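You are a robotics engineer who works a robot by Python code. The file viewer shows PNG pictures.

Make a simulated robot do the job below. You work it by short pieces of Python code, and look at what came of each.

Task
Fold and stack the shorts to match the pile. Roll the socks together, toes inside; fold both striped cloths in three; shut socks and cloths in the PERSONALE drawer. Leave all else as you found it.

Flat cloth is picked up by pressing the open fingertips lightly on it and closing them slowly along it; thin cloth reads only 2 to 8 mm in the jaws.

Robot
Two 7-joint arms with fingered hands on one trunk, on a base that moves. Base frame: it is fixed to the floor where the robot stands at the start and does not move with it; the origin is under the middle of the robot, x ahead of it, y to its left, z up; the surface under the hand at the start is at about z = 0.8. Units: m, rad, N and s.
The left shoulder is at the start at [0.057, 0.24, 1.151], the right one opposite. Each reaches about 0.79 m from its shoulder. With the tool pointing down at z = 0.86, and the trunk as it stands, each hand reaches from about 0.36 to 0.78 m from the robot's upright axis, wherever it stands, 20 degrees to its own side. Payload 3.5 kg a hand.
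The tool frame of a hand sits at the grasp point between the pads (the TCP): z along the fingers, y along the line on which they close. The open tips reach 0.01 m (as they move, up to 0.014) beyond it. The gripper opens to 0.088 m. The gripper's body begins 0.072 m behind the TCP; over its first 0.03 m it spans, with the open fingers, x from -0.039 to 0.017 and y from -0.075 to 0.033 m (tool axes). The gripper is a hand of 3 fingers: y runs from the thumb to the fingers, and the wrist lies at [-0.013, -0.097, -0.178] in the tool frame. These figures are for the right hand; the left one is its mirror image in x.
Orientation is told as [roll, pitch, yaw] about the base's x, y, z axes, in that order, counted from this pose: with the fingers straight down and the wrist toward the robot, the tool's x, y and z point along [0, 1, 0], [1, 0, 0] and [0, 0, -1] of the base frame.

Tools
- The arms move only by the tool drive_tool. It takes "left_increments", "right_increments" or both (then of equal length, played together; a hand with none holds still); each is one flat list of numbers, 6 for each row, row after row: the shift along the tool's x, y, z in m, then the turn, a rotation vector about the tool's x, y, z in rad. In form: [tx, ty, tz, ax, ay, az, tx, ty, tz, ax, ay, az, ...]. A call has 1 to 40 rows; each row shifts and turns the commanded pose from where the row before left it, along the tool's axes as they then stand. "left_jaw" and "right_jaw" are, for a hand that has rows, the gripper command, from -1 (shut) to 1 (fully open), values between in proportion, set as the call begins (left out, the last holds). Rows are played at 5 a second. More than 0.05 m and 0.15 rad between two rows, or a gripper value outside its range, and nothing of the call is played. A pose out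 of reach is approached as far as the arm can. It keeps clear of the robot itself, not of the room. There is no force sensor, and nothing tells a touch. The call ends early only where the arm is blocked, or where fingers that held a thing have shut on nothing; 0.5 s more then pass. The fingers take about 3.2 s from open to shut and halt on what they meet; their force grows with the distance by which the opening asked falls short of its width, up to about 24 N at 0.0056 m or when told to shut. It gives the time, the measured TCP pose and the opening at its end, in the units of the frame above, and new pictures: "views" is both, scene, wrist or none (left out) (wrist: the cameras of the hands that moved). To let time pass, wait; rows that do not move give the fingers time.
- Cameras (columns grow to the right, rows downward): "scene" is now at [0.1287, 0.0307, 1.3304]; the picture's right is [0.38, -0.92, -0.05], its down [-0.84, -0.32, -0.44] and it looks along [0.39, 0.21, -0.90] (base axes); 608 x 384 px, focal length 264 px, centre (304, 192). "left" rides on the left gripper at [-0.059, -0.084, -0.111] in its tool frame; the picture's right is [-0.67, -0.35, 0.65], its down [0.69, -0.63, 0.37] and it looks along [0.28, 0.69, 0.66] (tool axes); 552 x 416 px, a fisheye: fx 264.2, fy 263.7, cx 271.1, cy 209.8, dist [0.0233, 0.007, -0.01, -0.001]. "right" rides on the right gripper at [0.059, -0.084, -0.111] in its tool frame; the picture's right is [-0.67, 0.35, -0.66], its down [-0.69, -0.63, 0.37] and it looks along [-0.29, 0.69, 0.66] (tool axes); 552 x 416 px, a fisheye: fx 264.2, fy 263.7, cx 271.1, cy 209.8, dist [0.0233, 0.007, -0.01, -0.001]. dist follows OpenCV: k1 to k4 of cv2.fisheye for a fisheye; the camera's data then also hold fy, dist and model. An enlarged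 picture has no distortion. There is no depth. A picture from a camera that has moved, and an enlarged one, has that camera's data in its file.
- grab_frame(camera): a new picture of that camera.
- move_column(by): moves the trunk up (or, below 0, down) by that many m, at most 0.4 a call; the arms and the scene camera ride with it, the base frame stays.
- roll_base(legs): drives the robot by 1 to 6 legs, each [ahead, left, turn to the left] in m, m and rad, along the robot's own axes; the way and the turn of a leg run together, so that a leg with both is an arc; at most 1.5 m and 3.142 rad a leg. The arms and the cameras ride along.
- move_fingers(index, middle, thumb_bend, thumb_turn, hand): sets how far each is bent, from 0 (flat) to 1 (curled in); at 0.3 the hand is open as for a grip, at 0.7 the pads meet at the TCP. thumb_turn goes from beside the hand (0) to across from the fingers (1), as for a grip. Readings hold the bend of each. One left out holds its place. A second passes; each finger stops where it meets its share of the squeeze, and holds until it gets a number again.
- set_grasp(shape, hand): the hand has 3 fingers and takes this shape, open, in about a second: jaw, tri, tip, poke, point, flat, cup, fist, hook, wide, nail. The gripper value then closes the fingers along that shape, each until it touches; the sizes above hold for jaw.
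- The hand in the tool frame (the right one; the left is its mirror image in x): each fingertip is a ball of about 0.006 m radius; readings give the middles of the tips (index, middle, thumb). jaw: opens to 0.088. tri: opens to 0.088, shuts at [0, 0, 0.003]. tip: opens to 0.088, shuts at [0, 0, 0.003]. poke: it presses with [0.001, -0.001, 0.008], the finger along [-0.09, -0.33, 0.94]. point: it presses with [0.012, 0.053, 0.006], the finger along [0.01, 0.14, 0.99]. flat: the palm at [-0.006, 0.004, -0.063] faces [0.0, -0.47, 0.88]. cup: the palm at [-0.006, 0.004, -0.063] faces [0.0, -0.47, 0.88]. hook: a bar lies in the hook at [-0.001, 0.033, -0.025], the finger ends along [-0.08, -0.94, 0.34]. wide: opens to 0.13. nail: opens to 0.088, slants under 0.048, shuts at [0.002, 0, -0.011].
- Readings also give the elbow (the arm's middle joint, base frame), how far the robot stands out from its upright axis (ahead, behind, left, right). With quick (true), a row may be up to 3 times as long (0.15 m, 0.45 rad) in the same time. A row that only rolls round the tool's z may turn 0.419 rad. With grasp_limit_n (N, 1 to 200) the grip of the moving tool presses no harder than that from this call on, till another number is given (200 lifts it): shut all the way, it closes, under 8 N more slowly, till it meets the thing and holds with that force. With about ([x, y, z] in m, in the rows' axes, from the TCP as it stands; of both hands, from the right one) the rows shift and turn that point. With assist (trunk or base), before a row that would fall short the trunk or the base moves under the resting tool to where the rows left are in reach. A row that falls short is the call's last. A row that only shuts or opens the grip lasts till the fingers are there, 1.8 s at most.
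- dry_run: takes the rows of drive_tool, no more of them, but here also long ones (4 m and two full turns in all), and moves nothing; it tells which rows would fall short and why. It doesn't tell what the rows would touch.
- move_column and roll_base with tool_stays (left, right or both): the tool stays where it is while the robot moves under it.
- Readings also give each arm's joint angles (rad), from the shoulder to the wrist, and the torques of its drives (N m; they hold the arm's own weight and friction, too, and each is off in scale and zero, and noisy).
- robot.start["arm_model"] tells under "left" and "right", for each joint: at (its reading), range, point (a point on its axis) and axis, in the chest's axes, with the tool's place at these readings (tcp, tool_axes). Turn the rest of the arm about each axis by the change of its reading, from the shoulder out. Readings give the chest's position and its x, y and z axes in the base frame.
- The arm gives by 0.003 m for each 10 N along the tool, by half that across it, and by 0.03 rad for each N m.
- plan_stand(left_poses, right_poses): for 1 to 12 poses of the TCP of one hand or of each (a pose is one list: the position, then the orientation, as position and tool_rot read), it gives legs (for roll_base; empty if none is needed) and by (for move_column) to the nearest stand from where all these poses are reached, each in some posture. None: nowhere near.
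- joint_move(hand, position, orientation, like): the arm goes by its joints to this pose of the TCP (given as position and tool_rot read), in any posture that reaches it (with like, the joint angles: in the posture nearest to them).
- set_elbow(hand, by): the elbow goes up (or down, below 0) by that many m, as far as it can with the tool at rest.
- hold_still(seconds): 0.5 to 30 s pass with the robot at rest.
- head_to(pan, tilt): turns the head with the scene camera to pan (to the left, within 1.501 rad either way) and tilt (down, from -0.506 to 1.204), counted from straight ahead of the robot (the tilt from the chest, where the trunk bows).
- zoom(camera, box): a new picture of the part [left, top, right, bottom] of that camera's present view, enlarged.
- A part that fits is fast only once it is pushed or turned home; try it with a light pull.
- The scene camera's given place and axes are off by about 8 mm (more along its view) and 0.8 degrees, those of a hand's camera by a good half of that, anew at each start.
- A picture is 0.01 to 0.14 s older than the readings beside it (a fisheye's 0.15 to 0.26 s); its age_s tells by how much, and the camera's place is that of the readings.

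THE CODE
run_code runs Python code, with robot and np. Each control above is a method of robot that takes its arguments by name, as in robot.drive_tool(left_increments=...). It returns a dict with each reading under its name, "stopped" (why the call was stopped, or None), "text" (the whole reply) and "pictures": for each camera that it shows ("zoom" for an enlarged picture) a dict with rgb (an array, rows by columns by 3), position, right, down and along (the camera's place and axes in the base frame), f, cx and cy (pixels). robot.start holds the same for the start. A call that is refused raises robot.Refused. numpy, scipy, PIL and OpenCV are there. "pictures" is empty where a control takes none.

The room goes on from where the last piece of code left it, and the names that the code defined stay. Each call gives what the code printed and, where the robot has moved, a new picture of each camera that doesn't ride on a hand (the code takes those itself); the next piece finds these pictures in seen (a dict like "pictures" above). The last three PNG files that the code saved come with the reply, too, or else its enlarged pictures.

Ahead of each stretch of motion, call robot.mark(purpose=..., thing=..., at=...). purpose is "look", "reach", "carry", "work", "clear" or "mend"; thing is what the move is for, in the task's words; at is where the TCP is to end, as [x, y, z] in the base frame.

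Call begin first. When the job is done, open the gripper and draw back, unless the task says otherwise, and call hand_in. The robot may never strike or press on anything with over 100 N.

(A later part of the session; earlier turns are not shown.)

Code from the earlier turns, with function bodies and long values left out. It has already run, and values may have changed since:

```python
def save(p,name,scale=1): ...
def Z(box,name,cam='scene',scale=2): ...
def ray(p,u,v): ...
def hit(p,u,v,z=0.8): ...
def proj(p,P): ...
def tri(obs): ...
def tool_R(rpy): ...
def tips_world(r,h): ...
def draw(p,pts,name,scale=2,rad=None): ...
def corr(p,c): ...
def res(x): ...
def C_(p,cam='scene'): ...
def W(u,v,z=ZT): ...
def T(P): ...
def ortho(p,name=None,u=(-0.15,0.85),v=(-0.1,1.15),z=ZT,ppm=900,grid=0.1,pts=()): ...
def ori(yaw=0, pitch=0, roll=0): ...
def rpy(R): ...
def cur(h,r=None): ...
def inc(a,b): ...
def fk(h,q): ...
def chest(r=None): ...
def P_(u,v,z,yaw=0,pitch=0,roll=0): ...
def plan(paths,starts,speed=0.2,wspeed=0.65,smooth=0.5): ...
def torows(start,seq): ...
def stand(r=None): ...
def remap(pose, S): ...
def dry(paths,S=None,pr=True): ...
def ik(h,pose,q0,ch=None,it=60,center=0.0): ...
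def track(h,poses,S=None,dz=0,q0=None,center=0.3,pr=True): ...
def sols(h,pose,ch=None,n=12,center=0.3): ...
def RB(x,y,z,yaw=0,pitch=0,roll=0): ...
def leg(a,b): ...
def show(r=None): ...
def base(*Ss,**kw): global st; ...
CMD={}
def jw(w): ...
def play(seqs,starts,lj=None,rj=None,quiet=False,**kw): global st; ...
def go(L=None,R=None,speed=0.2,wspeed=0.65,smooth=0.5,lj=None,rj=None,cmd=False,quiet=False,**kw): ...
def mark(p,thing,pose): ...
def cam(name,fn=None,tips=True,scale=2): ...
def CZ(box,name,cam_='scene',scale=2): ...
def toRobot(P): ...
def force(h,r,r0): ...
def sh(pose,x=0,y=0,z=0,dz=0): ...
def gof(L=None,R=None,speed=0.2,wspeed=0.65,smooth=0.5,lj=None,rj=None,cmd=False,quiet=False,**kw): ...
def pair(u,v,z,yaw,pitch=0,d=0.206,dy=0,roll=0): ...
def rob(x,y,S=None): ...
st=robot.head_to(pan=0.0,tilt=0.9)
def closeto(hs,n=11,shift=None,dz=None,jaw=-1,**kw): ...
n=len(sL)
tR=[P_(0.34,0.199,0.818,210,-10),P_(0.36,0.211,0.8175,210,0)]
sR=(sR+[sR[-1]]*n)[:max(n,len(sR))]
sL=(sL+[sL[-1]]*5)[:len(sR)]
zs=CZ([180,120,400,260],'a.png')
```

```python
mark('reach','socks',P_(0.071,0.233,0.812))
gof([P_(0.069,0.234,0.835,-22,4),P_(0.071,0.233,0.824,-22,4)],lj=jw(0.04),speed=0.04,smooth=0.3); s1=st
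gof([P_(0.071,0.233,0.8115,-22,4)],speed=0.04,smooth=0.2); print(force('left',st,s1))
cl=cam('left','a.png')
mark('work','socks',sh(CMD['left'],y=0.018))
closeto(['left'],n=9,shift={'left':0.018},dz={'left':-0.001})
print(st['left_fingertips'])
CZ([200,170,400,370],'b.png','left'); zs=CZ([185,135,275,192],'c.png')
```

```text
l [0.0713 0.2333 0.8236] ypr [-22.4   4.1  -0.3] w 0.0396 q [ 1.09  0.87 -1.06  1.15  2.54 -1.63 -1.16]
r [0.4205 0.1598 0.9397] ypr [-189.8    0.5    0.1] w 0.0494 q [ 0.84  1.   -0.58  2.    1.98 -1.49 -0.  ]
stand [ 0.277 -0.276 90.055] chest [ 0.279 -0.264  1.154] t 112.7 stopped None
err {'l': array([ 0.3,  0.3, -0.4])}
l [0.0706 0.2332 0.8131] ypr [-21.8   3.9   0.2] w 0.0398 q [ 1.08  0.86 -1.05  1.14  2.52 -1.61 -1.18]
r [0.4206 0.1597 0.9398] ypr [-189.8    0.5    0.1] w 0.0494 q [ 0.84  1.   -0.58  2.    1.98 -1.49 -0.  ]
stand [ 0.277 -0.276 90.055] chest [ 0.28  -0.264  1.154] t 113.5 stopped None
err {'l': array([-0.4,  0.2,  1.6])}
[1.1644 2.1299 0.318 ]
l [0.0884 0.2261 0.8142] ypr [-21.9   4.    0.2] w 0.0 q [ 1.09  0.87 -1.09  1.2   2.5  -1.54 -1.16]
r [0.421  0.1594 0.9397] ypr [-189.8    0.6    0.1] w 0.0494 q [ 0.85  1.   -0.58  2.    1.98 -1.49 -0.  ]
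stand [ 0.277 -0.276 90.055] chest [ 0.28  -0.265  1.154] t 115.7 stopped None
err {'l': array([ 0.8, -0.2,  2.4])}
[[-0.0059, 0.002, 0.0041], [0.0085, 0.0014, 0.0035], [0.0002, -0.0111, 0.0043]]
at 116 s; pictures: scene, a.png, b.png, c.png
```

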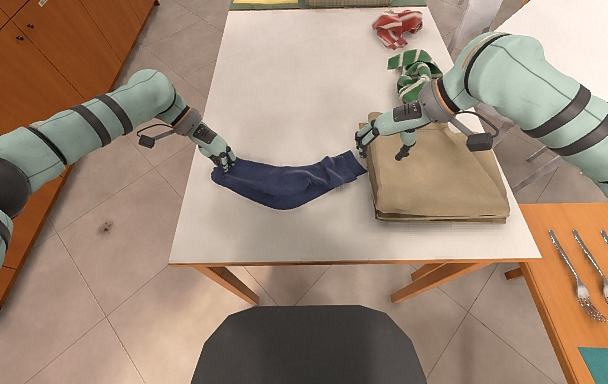

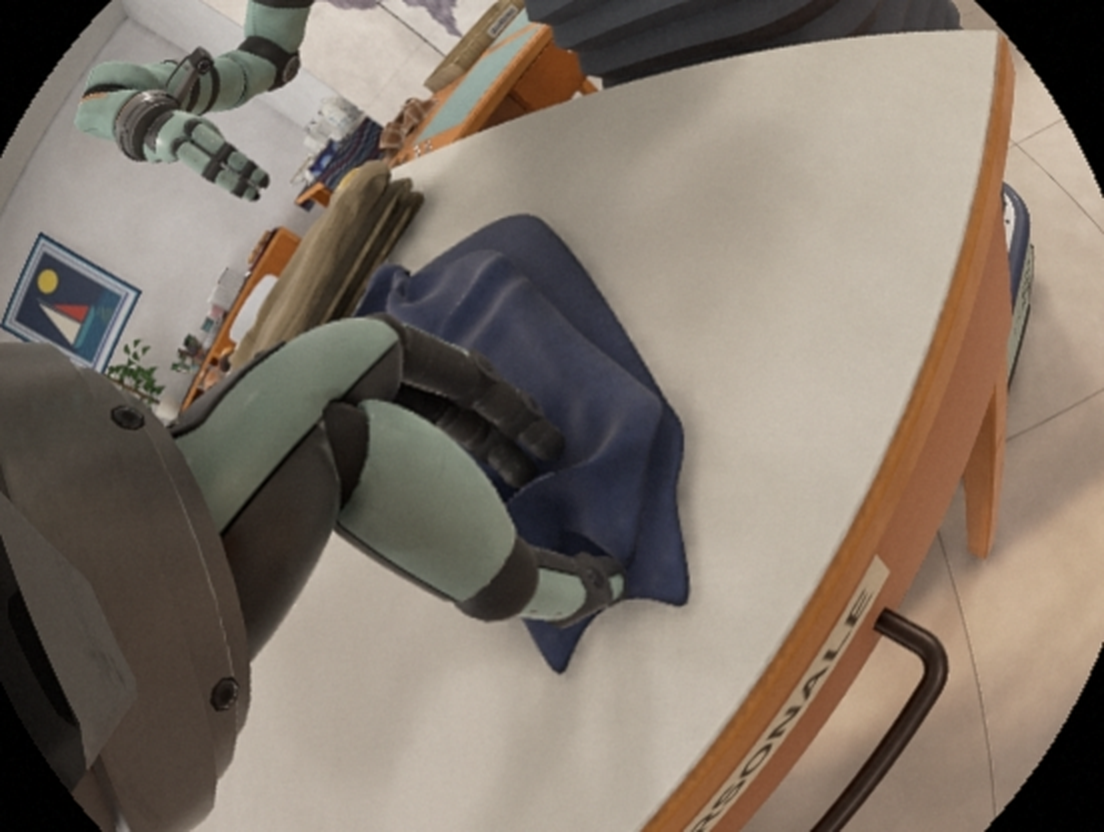

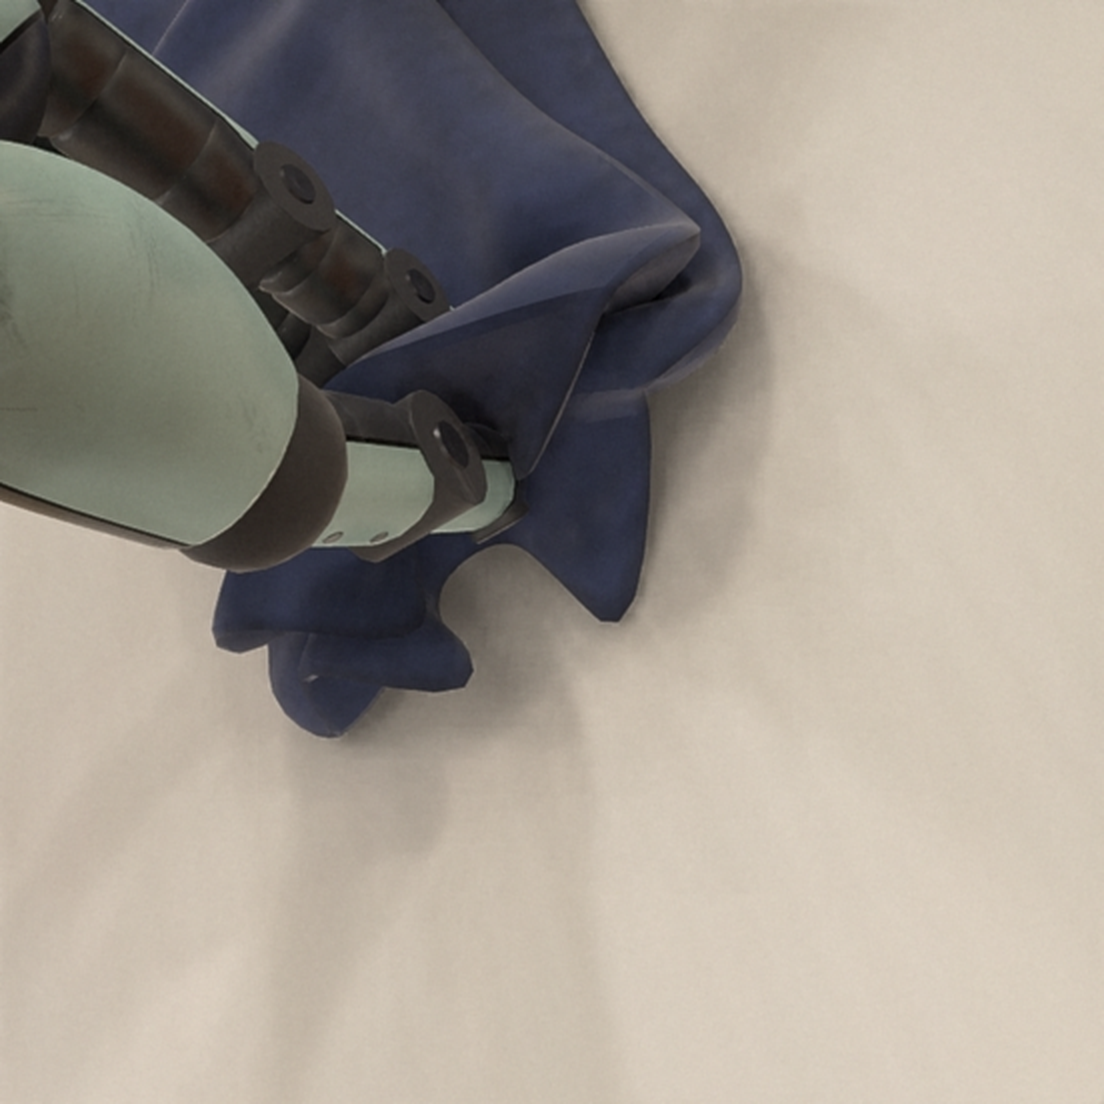

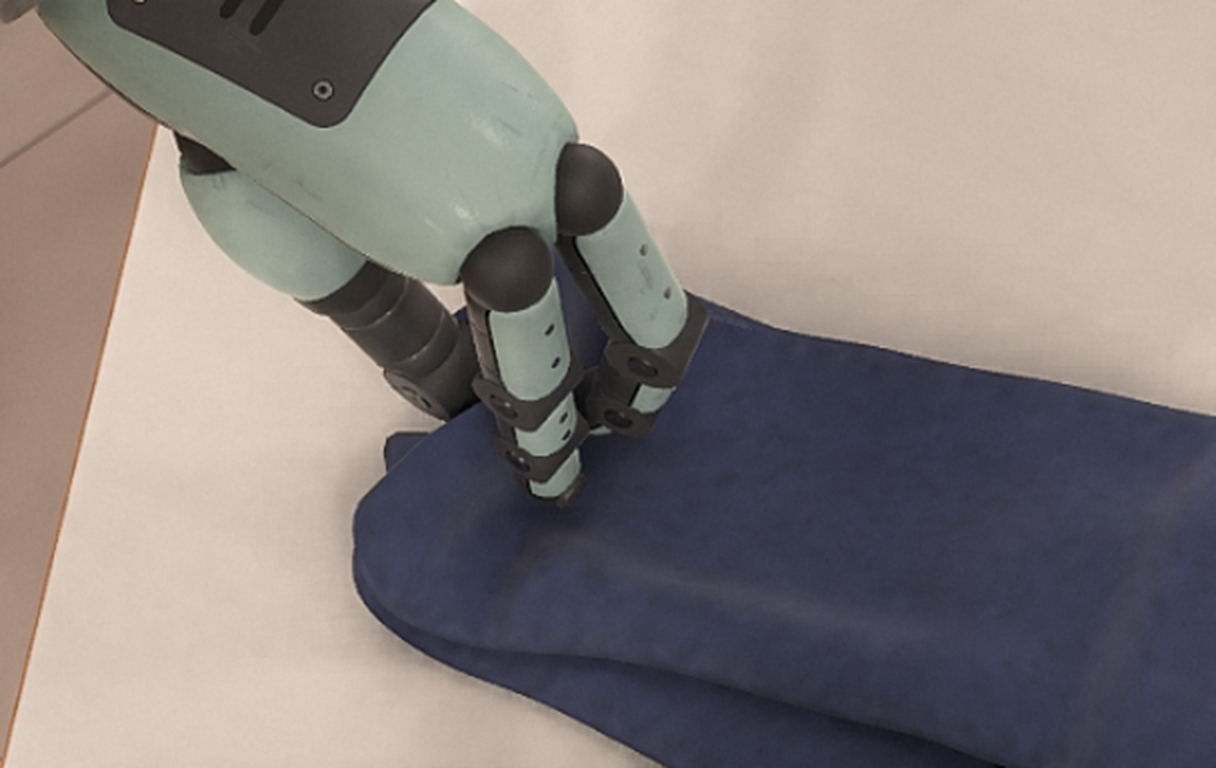

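```python
mark('work','socks',P_(0.148,0.201,0.835))
gof([P_(0.096,0.223,0.845,-22,-22),P_(0.13,0.209,0.848,-22,-50),P_(0.148,0.201,0.834,-22,-62)],[P_(0.47,0.14,0.945,155),P_(0.52,0.125,0.945,140),P_(0.56,0.115,0.945,130)],speed=0.08,wspeed=0.6,smooth=0.4)
CZ([180,150,420,390],'b.png','left'); zs=CZ([200,120,350,215],'c.png'); cr=cam('right','r.png')
```

```text
l [0.1473 0.2012 0.8319] ypr [-21.5 -62.    0.1] w 0.0 q [ 1.55  0.51 -1.69  1.55  1.82 -1.81  0.06]
r [0.5591 0.1142 0.9456] ypr [130.   -0.1  -0.4] w 0.0494 q [ 0.22  1.48 -0.12  2.31  1.68 -1.12  0.44]
stand [ 0.277 -0.276 90.055] chest [ 0.281 -0.265  1.154] t 119.8 stopped None
err {'l': array([-0.7,  0.2, -2.1]), 'r': array([-0.9, -0.8,  0.6])}
at 120 s; pictures: scene, b.png, c.png, r.png
```

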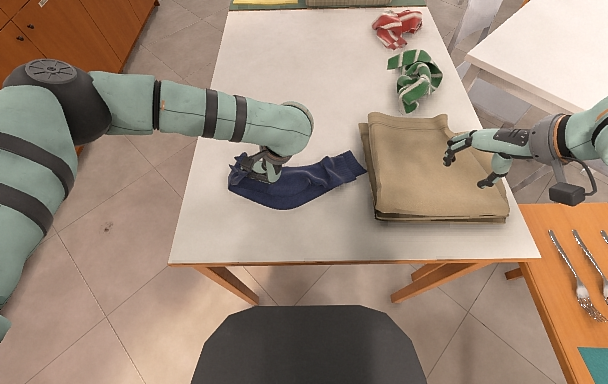

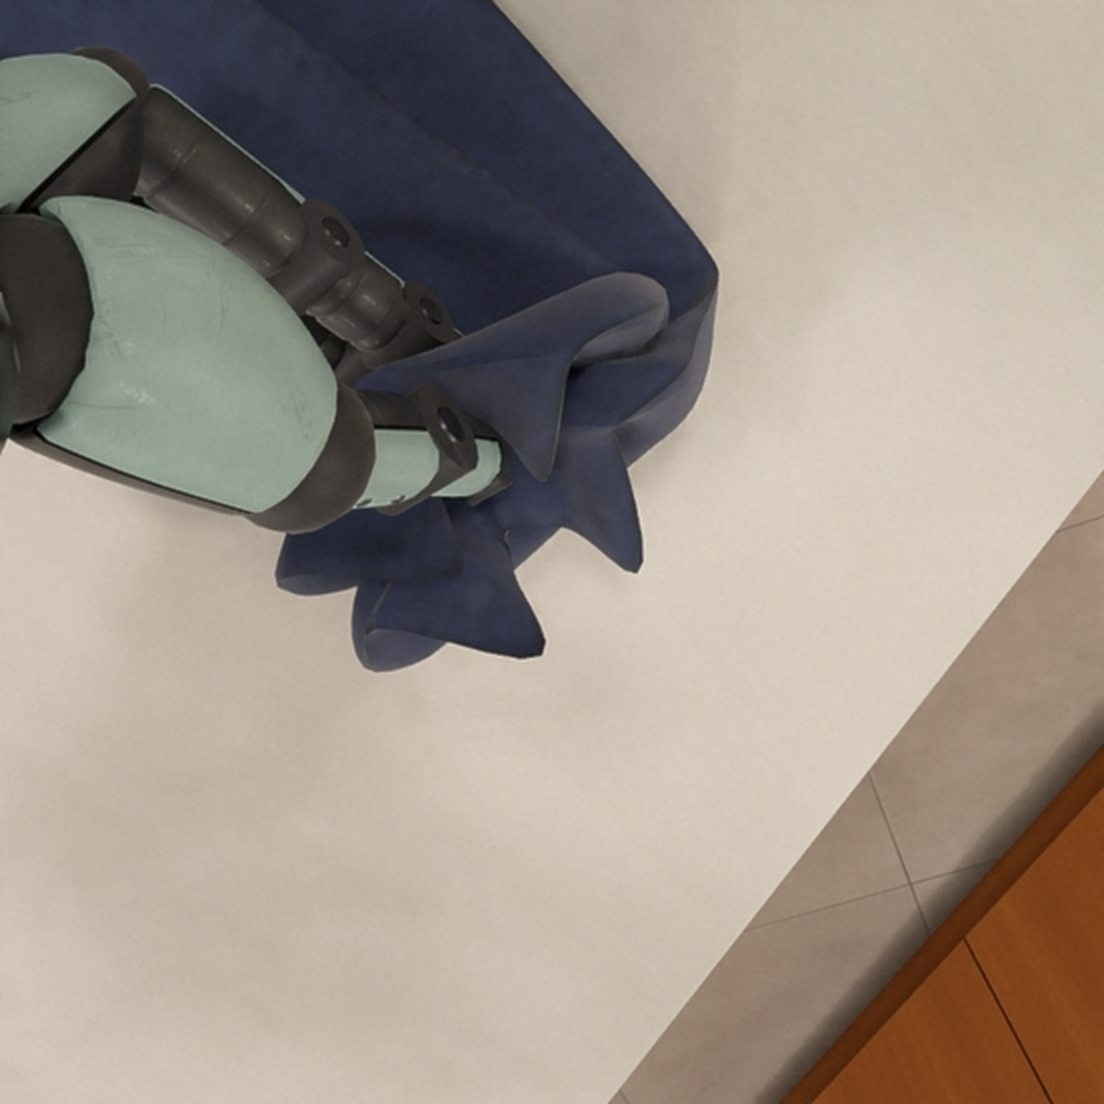

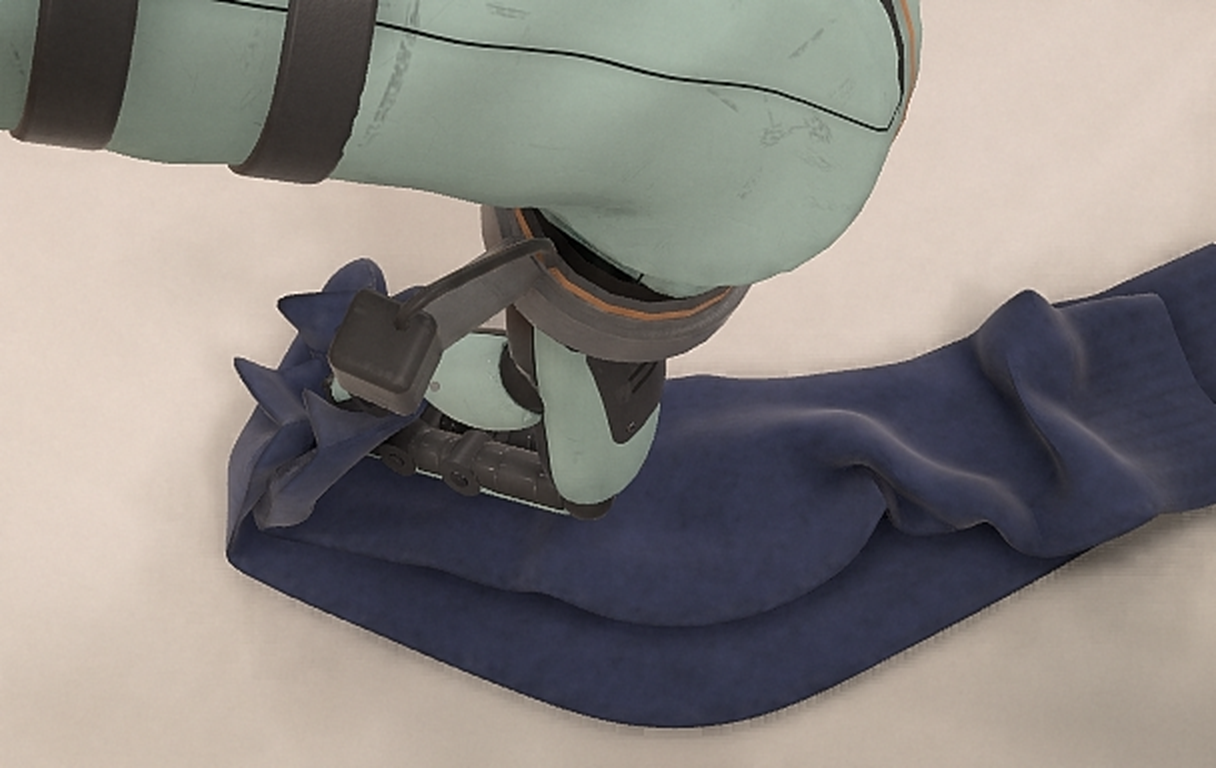

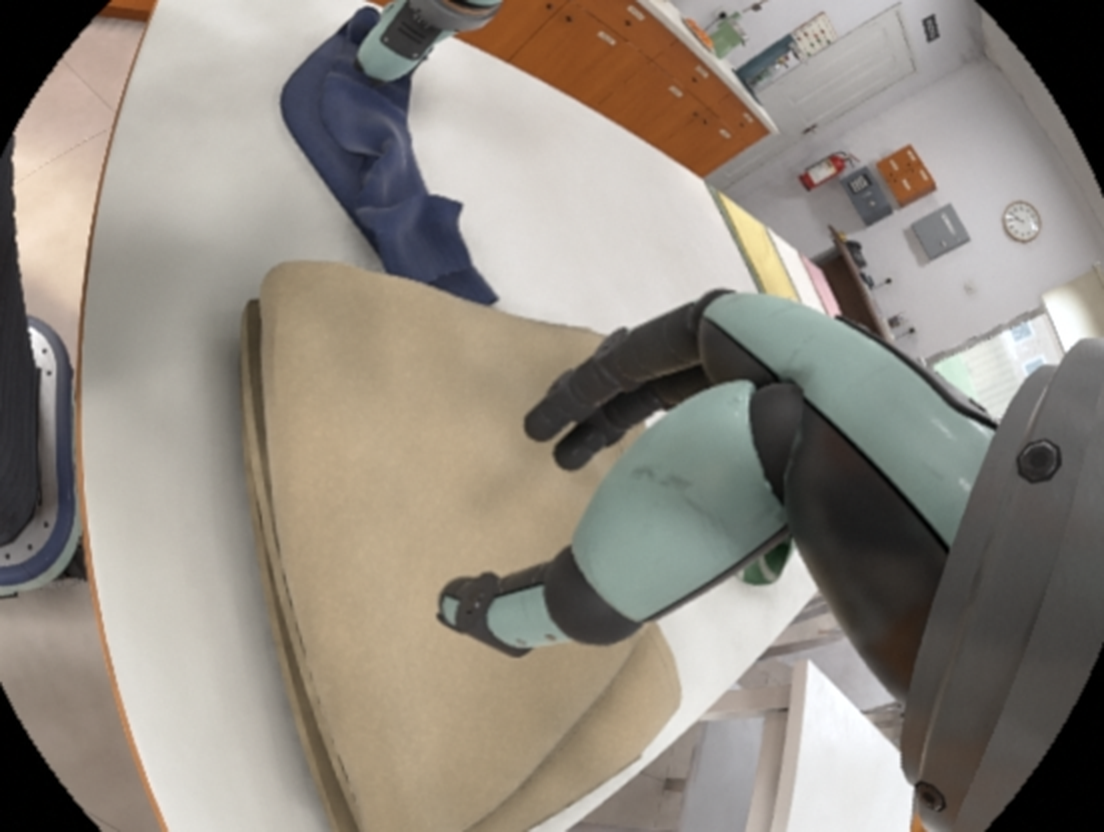

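```python
gof([P_(0.166,0.193,0.829,-22,-58)],speed=0.06,smooth=0.3)
mark('clear','socks',P_(0.2,0.18,0.86))
sL=[sh(CMD['left'],y=-min(0.005,0.002*i)) for i in range(1,5)]
play({'left':sL},dict(CMD),lj=jw(0.016),quiet=True)
gof([P_(0.195,0.181,0.835,-22,-52),P_(0.195,0.181,0.875,-22,-35),P_(0.145,0.20,0.885,-22,0)],speed=[0.06,0.12,0.15],smooth=0.4)
cl=cam('left','l.png'); zs=CZ([200,120,350,215],'c.png')
```

```text
l [0.1661 0.1923 0.829 ] ypr [-21.9 -58.1   0.2] w 0.0 q [ 1.54  0.5  -1.66  1.56  1.82 -1.78  0.05]
r [0.5593 0.1143 0.9457] ypr [130.   -0.1  -0.4] w 0.0494 q [ 0.22  1.48 -0.12  2.31  1.69 -1.12  0.44]
stand [ 0.277 -0.276 90.055] chest [ 0.281 -0.265  1.154] t 121.0 stopped None
err {'l': array([ 0.1, -0.7,  0. ])}
l [0.1445 0.201  0.8846] ypr [-22.1  -0.   -0.1] w 0.0173 q [ 1.19  0.91 -1.07  1.52  2.4  -1.5  -0.83]
r [0.5589 0.1144 0.9458] ypr [130.   -0.1  -0.4] w 0.0494 q [ 0.22  1.48 -0.12  2.31  1.69 -1.12  0.44]
stand [ 0.277 -0.276 90.055] chest [ 0.28  -0.265  1.154] t 125.2 stopped None
err {'l': array([-0.5,  1. , -0.4])}
at 125 s; pictures: scene, l.png, c.png
```

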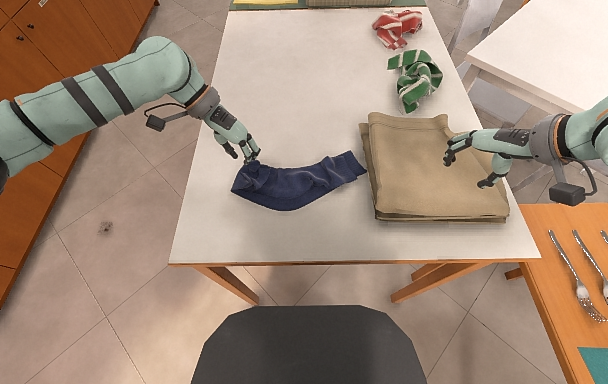

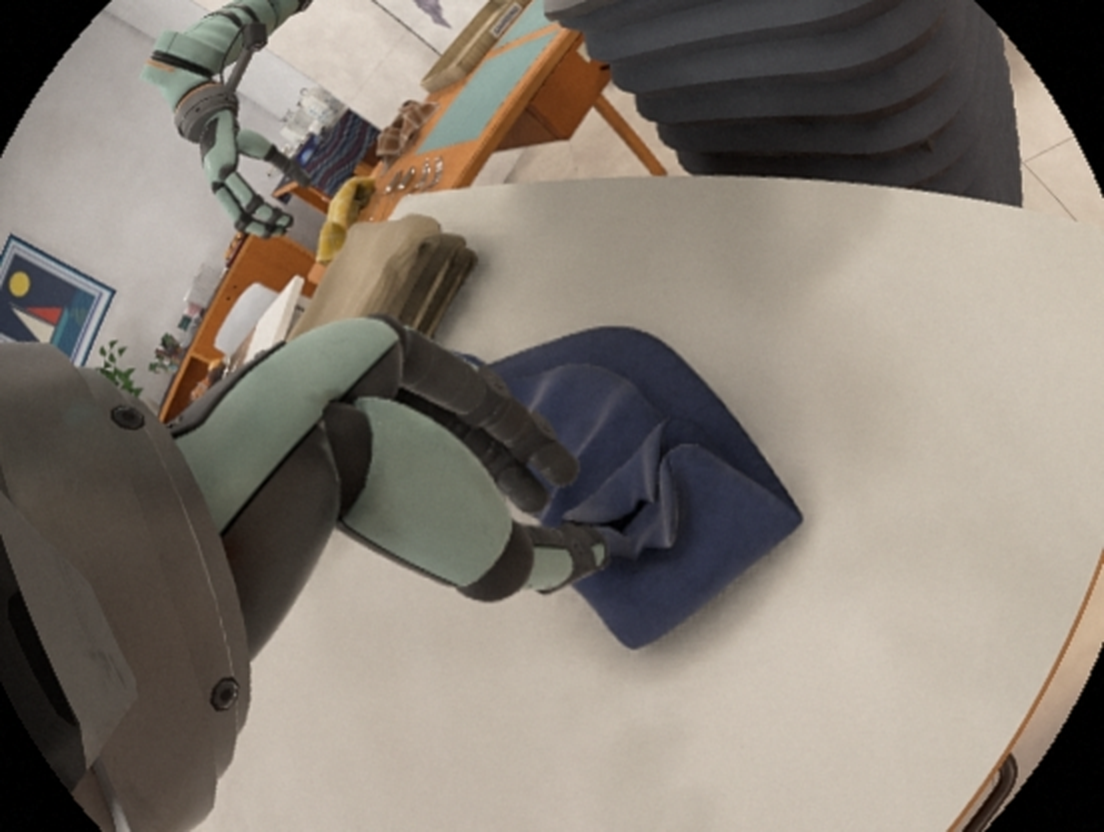

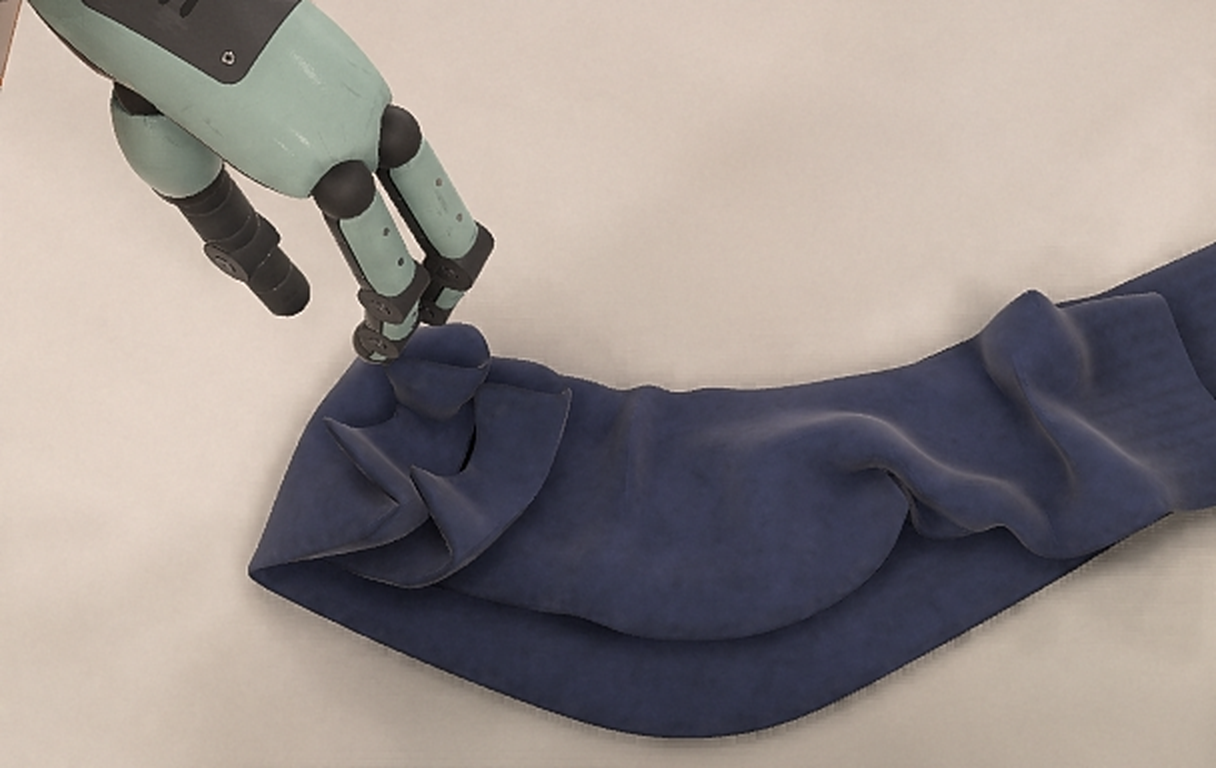

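```python
def bright(p,g=2.2):
    q=dict(p); q['rgb']=np.clip(255*(p['rgb']/255.)**(1/g*1.2),0,255).astype(np.uint8); return q
ortho(bright(zs),'a.png',z=0.815,u=(0.05,0.3),v=(0.08,0.33),ppm=3200,grid=0.025); ortho(bright(cl),'b.png',z=0.815,u=(0.05,0.3),v=(0.08,0.33),ppm=3200,grid=0.025)
for a,b in [((250,572),(803,518)),((412,467),(651,500)),((326,418),(672,547))]:
    X,e=tri([(zs,a[0]/2,a[1]/2),(cl,b[0]/2,b[1]/2)]); print(T(X),e)
```

```text
[0.107  0.165  0.8069] [np.float64(0.001), np.float64(0.001)]
[0.1558 0.1861 0.8294] [np.float64(0.0016), np.float64(0.0016)]
[0.1324 0.1963 0.8387] [np.float64(0.0011), np.float64(0.0011)]
at 125 s; pictures: a.png, b.png
```

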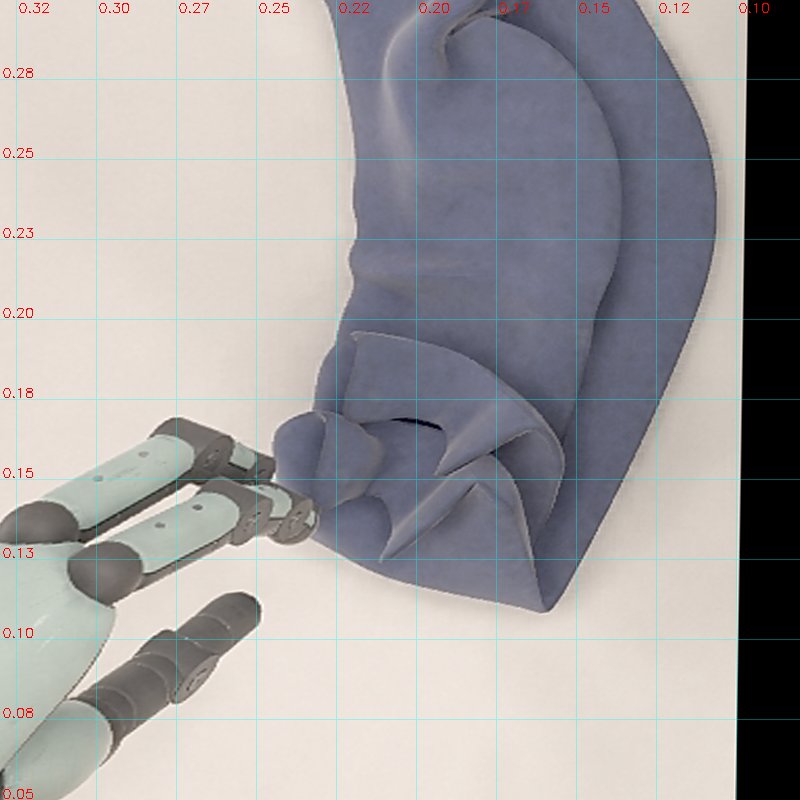

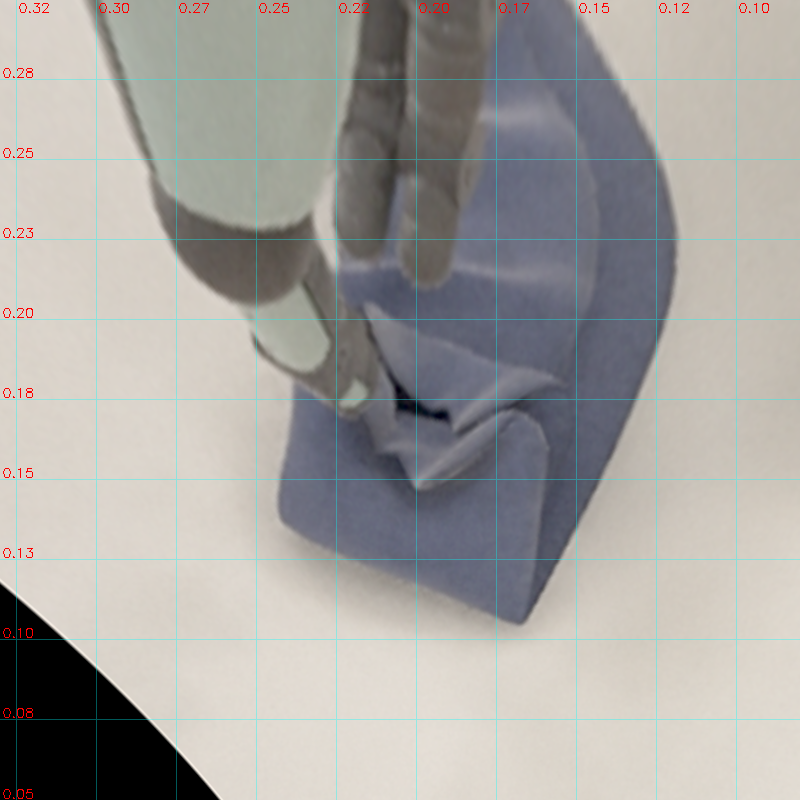

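```python
mark('reach','socks',P_(0.136,0.198,0.816))
gof([P_(0.132,0.2,0.86,-21,10),P_(0.135,0.198,0.83,-21,12),P_(0.136,0.198,0.816,-21,12)],lj=jw(0.052),speed=[0.04,0.06,0.04],smooth=0.3)
zs=CZ([205,140,295,197],'a.png')
mark('work','socks',P_(0.15,0.193,0.813))
play(plan({'left':[P_(0.148,0.1935,0.8135,-21,12)]},{'left':CMD['left']},speed=0.0135,smooth=0.01),dict(CMD),lj=jw(0.026))
zs=CZ([205,140,295,197],'b.png'); CZ([200,170,420,390],'c.png','left');
```

```text
l [0.136  0.1977 0.8175] ypr [-21.3  12.2   0.2] w 0.0509 q [ 0.99  0.83 -0.98  1.31  2.5  -1.5  -1.11]
r [0.5589 0.1143 0.9459] ypr [130.   -0.1  -0.4] w 0.0494 q [ 0.22  1.48 -0.12  2.31  1.69 -1.12  0.44]
stand [ 0.277 -0.276 90.055] chest [ 0.28  -0.265  1.154] t 127.3 stopped None
err {'l': array([ 0. , -0.3,  1.5])}
l [0.1476 0.1935 0.8143] ypr [-21.3  12.2   0.2] w 0.018 q [ 1.    0.81 -1.01  1.33  2.49 -1.46 -1.12]
r [0.5589 0.1143 0.9458] ypr [130.   -0.1  -0.4] w 0.0494 q [ 0.22  1.48 -0.12  2.31  1.68 -1.12  0.44]
stand [ 0.277 -0.276 90.055] chest [ 0.28  -0.265  1.155] t 128.9 stopped None
err {'l': array([-0.4,  0. ,  0.8])}
at 129 s; pictures: scene, a.png, b.png, c.png
```

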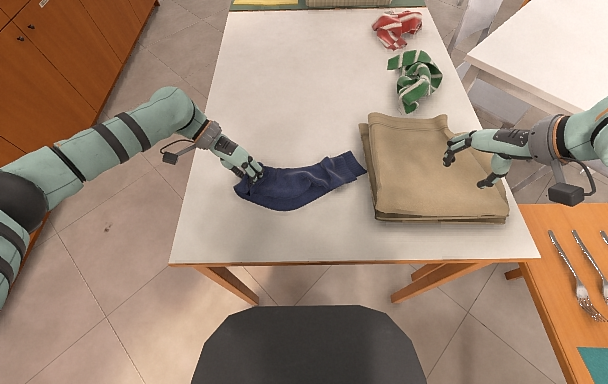

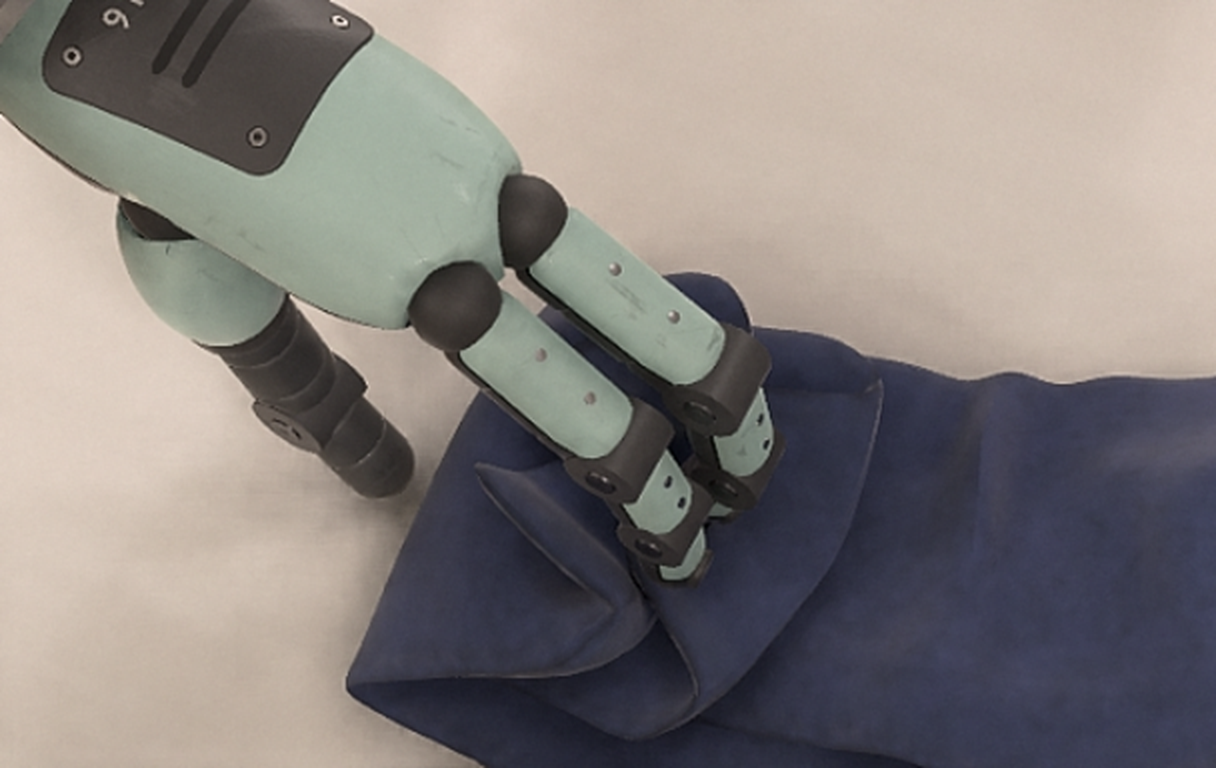

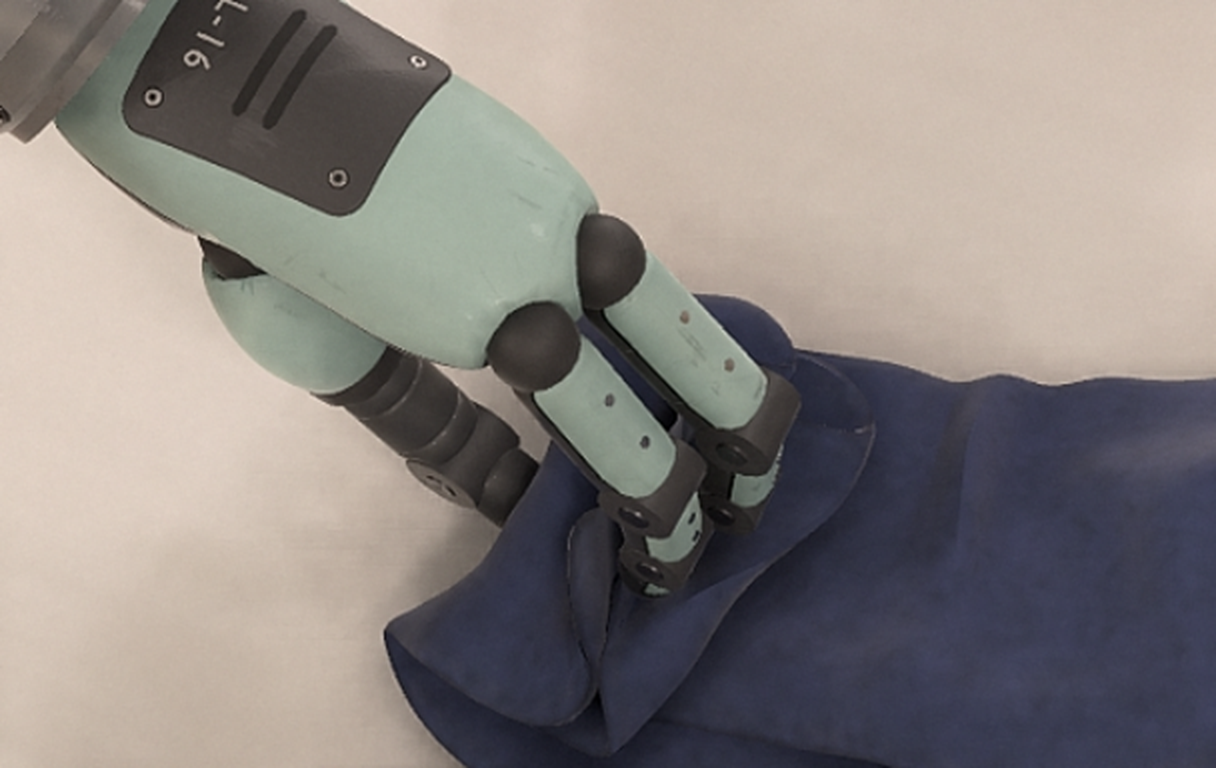

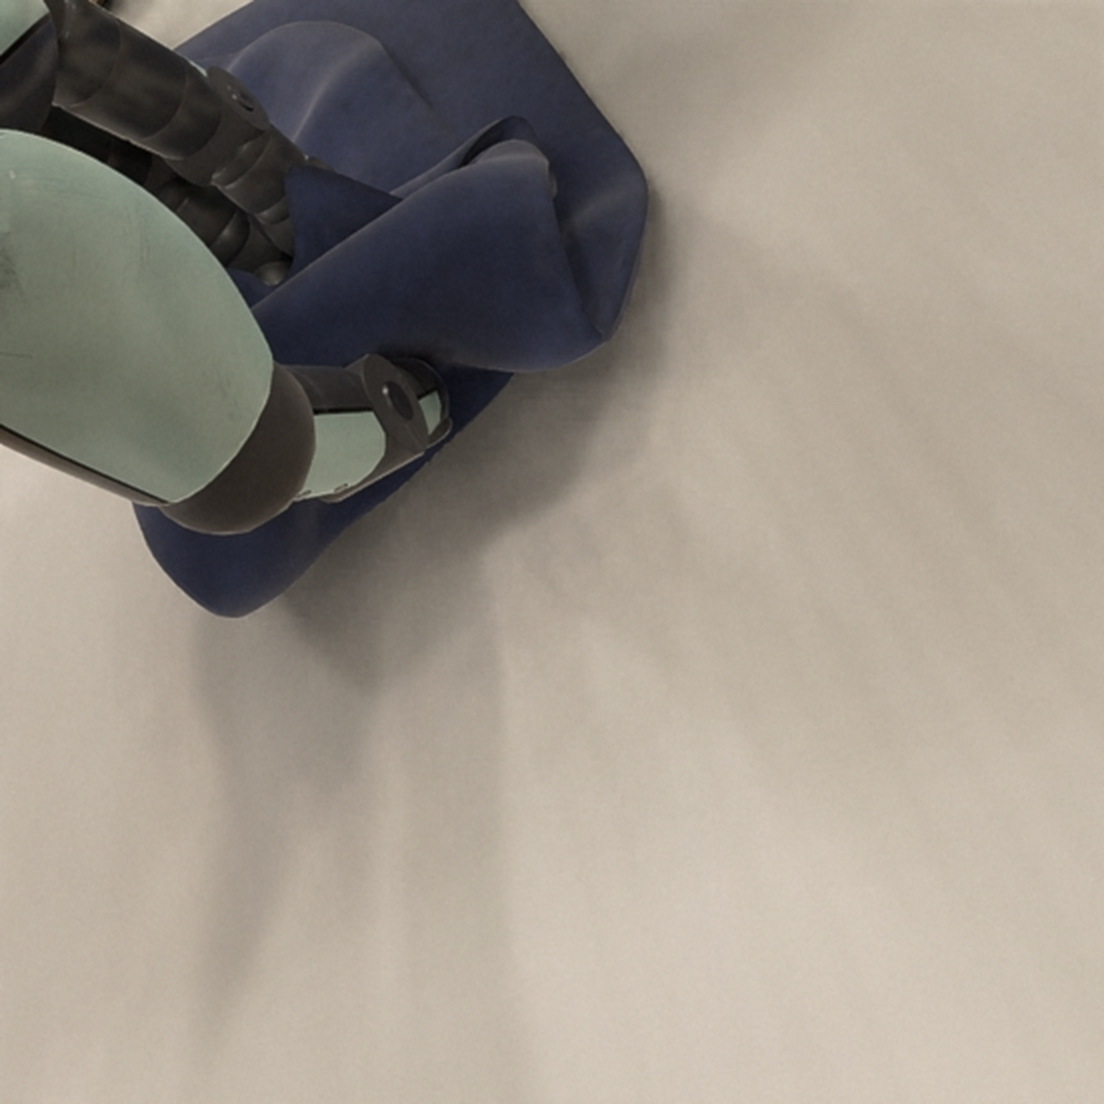

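```python
play(plan({'left':[P_(0.154,0.191,0.814,-21,4)]},{'left':CMD['left']},speed=0.008,wspeed=0.2,smooth=0.01),dict(CMD),lj=jw(0.004))
gof([P_(0.162,0.188,0.829,-19,-25),P_(0.178,0.183,0.836,-15,-55),P_(0.188,0.18,0.834,-13,-72)],speed=0.06,wspeed=0.6,smooth=0.3)
zs=CZ([215,135,345,217],'b.png'); CZ([180,150,420,390],'c.png','left');
```

```text
l [0.1546 0.1907 0.8157] ypr [-21.1   4.    0.2] w 0.0103 q [ 1.05  0.83 -1.07  1.44  2.33 -1.39 -0.98]
r [0.559  0.1141 0.9459] ypr [130.   -0.1  -0.4] w 0.0494 q [ 0.22  1.48 -0.12  2.31  1.68 -1.12  0.44]
stand [ 0.277 -0.276 90.055] chest [ 0.28  -0.265  1.155] t 130.7 stopped None
err {'l': array([ 0.6, -0.3,  1.7])}
l [0.188  0.1801 0.8339] ypr [-13.3 -71.9  -0.3] w 0.0038 q [ 1.63  0.26 -1.81  1.34  2.03 -1.96  0.31]
r [0.5593 0.1141 0.9458] ypr [130.   -0.1  -0.4] w 0.0494 q [ 0.22  1.48 -0.13  2.31  1.68 -1.13  0.44]
stand [ 0.277 -0.276 90.055] chest [ 0.281 -0.265  1.155] t 134.0 stopped None
err {'l': array([ 0. ,  0.1, -0.1])}
at 135 s; pictures: scene, b.png, c.png
```

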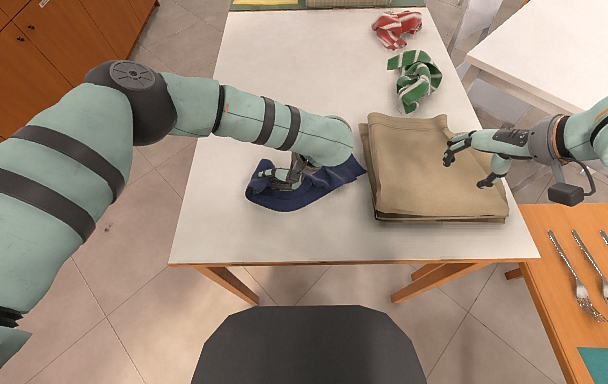

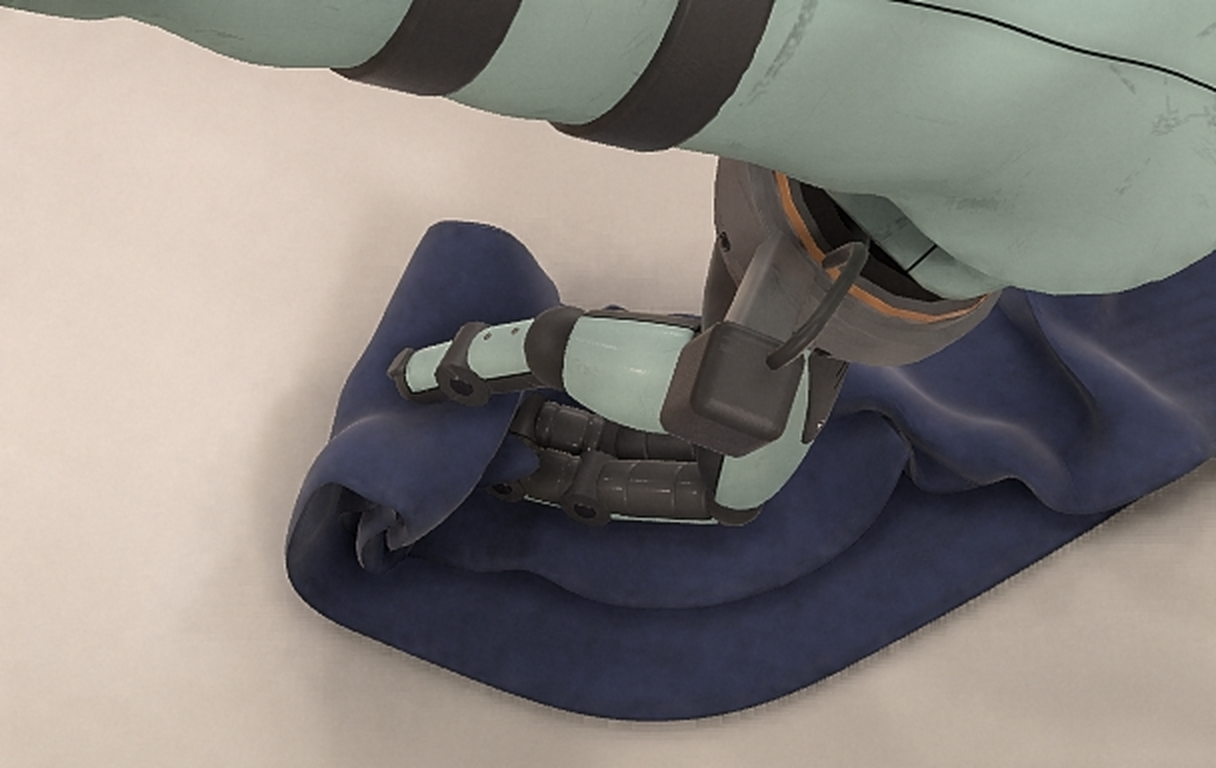

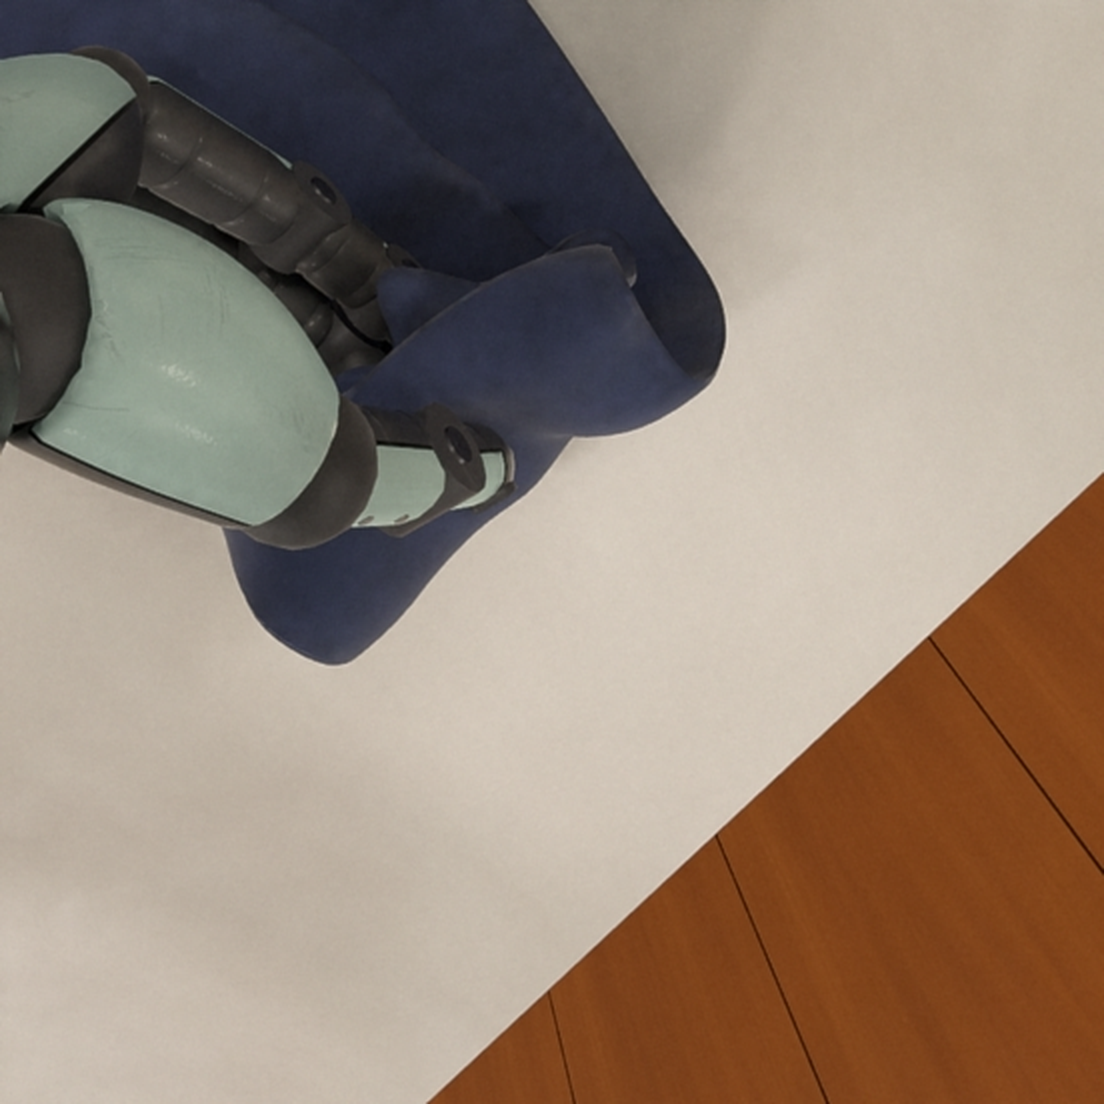

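```python
mark('clear','socks',P_(0.19,0.18,0.88))
gof([P_(0.195,0.178,0.83,-13,-66)],speed=0.03,smooth=0.2,quiet=True)
sL=[sh(CMD['left'],y=-min(0.004,0.002*i)) for i in range(1,4)]
play({'left':sL},dict(CMD),lj=jw(0.018),quiet=True)
gof([P_(0.232,0.170,0.836,-13,-58),P_(0.235,0.170,0.875,-10,-38),P_(0.19,0.178,0.885,-8,5)],speed=[0.06,0.12,0.15],smooth=0.4,lj=jw(0.03))
cl=cam('left','l.png'); zs=CZ([215,135,345,217],'c.png'); ortho(bright(cl),'b.png',z=0.82,u=(0.1,0.35),v=(0.05,0.3),ppm=3200,grid=0.025);
```

```text
l [0.19   0.179  0.8839] ypr [-7.9  5.   0. ] w 0.0312 q [ 1.08  0.91 -1.    1.71  2.16 -1.23 -0.58]
r [0.5589 0.1144 0.9458] ypr [130.   -0.1  -0.4] w 0.0494 q [ 0.22  1.48 -0.12  2.31  1.68 -1.12  0.44]
stand [ 0.277 -0.276 90.055] chest [ 0.28  -0.265  1.155] t 139.8 stopped None
err {'l': array([-0. ,  1. , -1.1])}
at 140 s; pictures: scene, l.png, c.png, b.png
```

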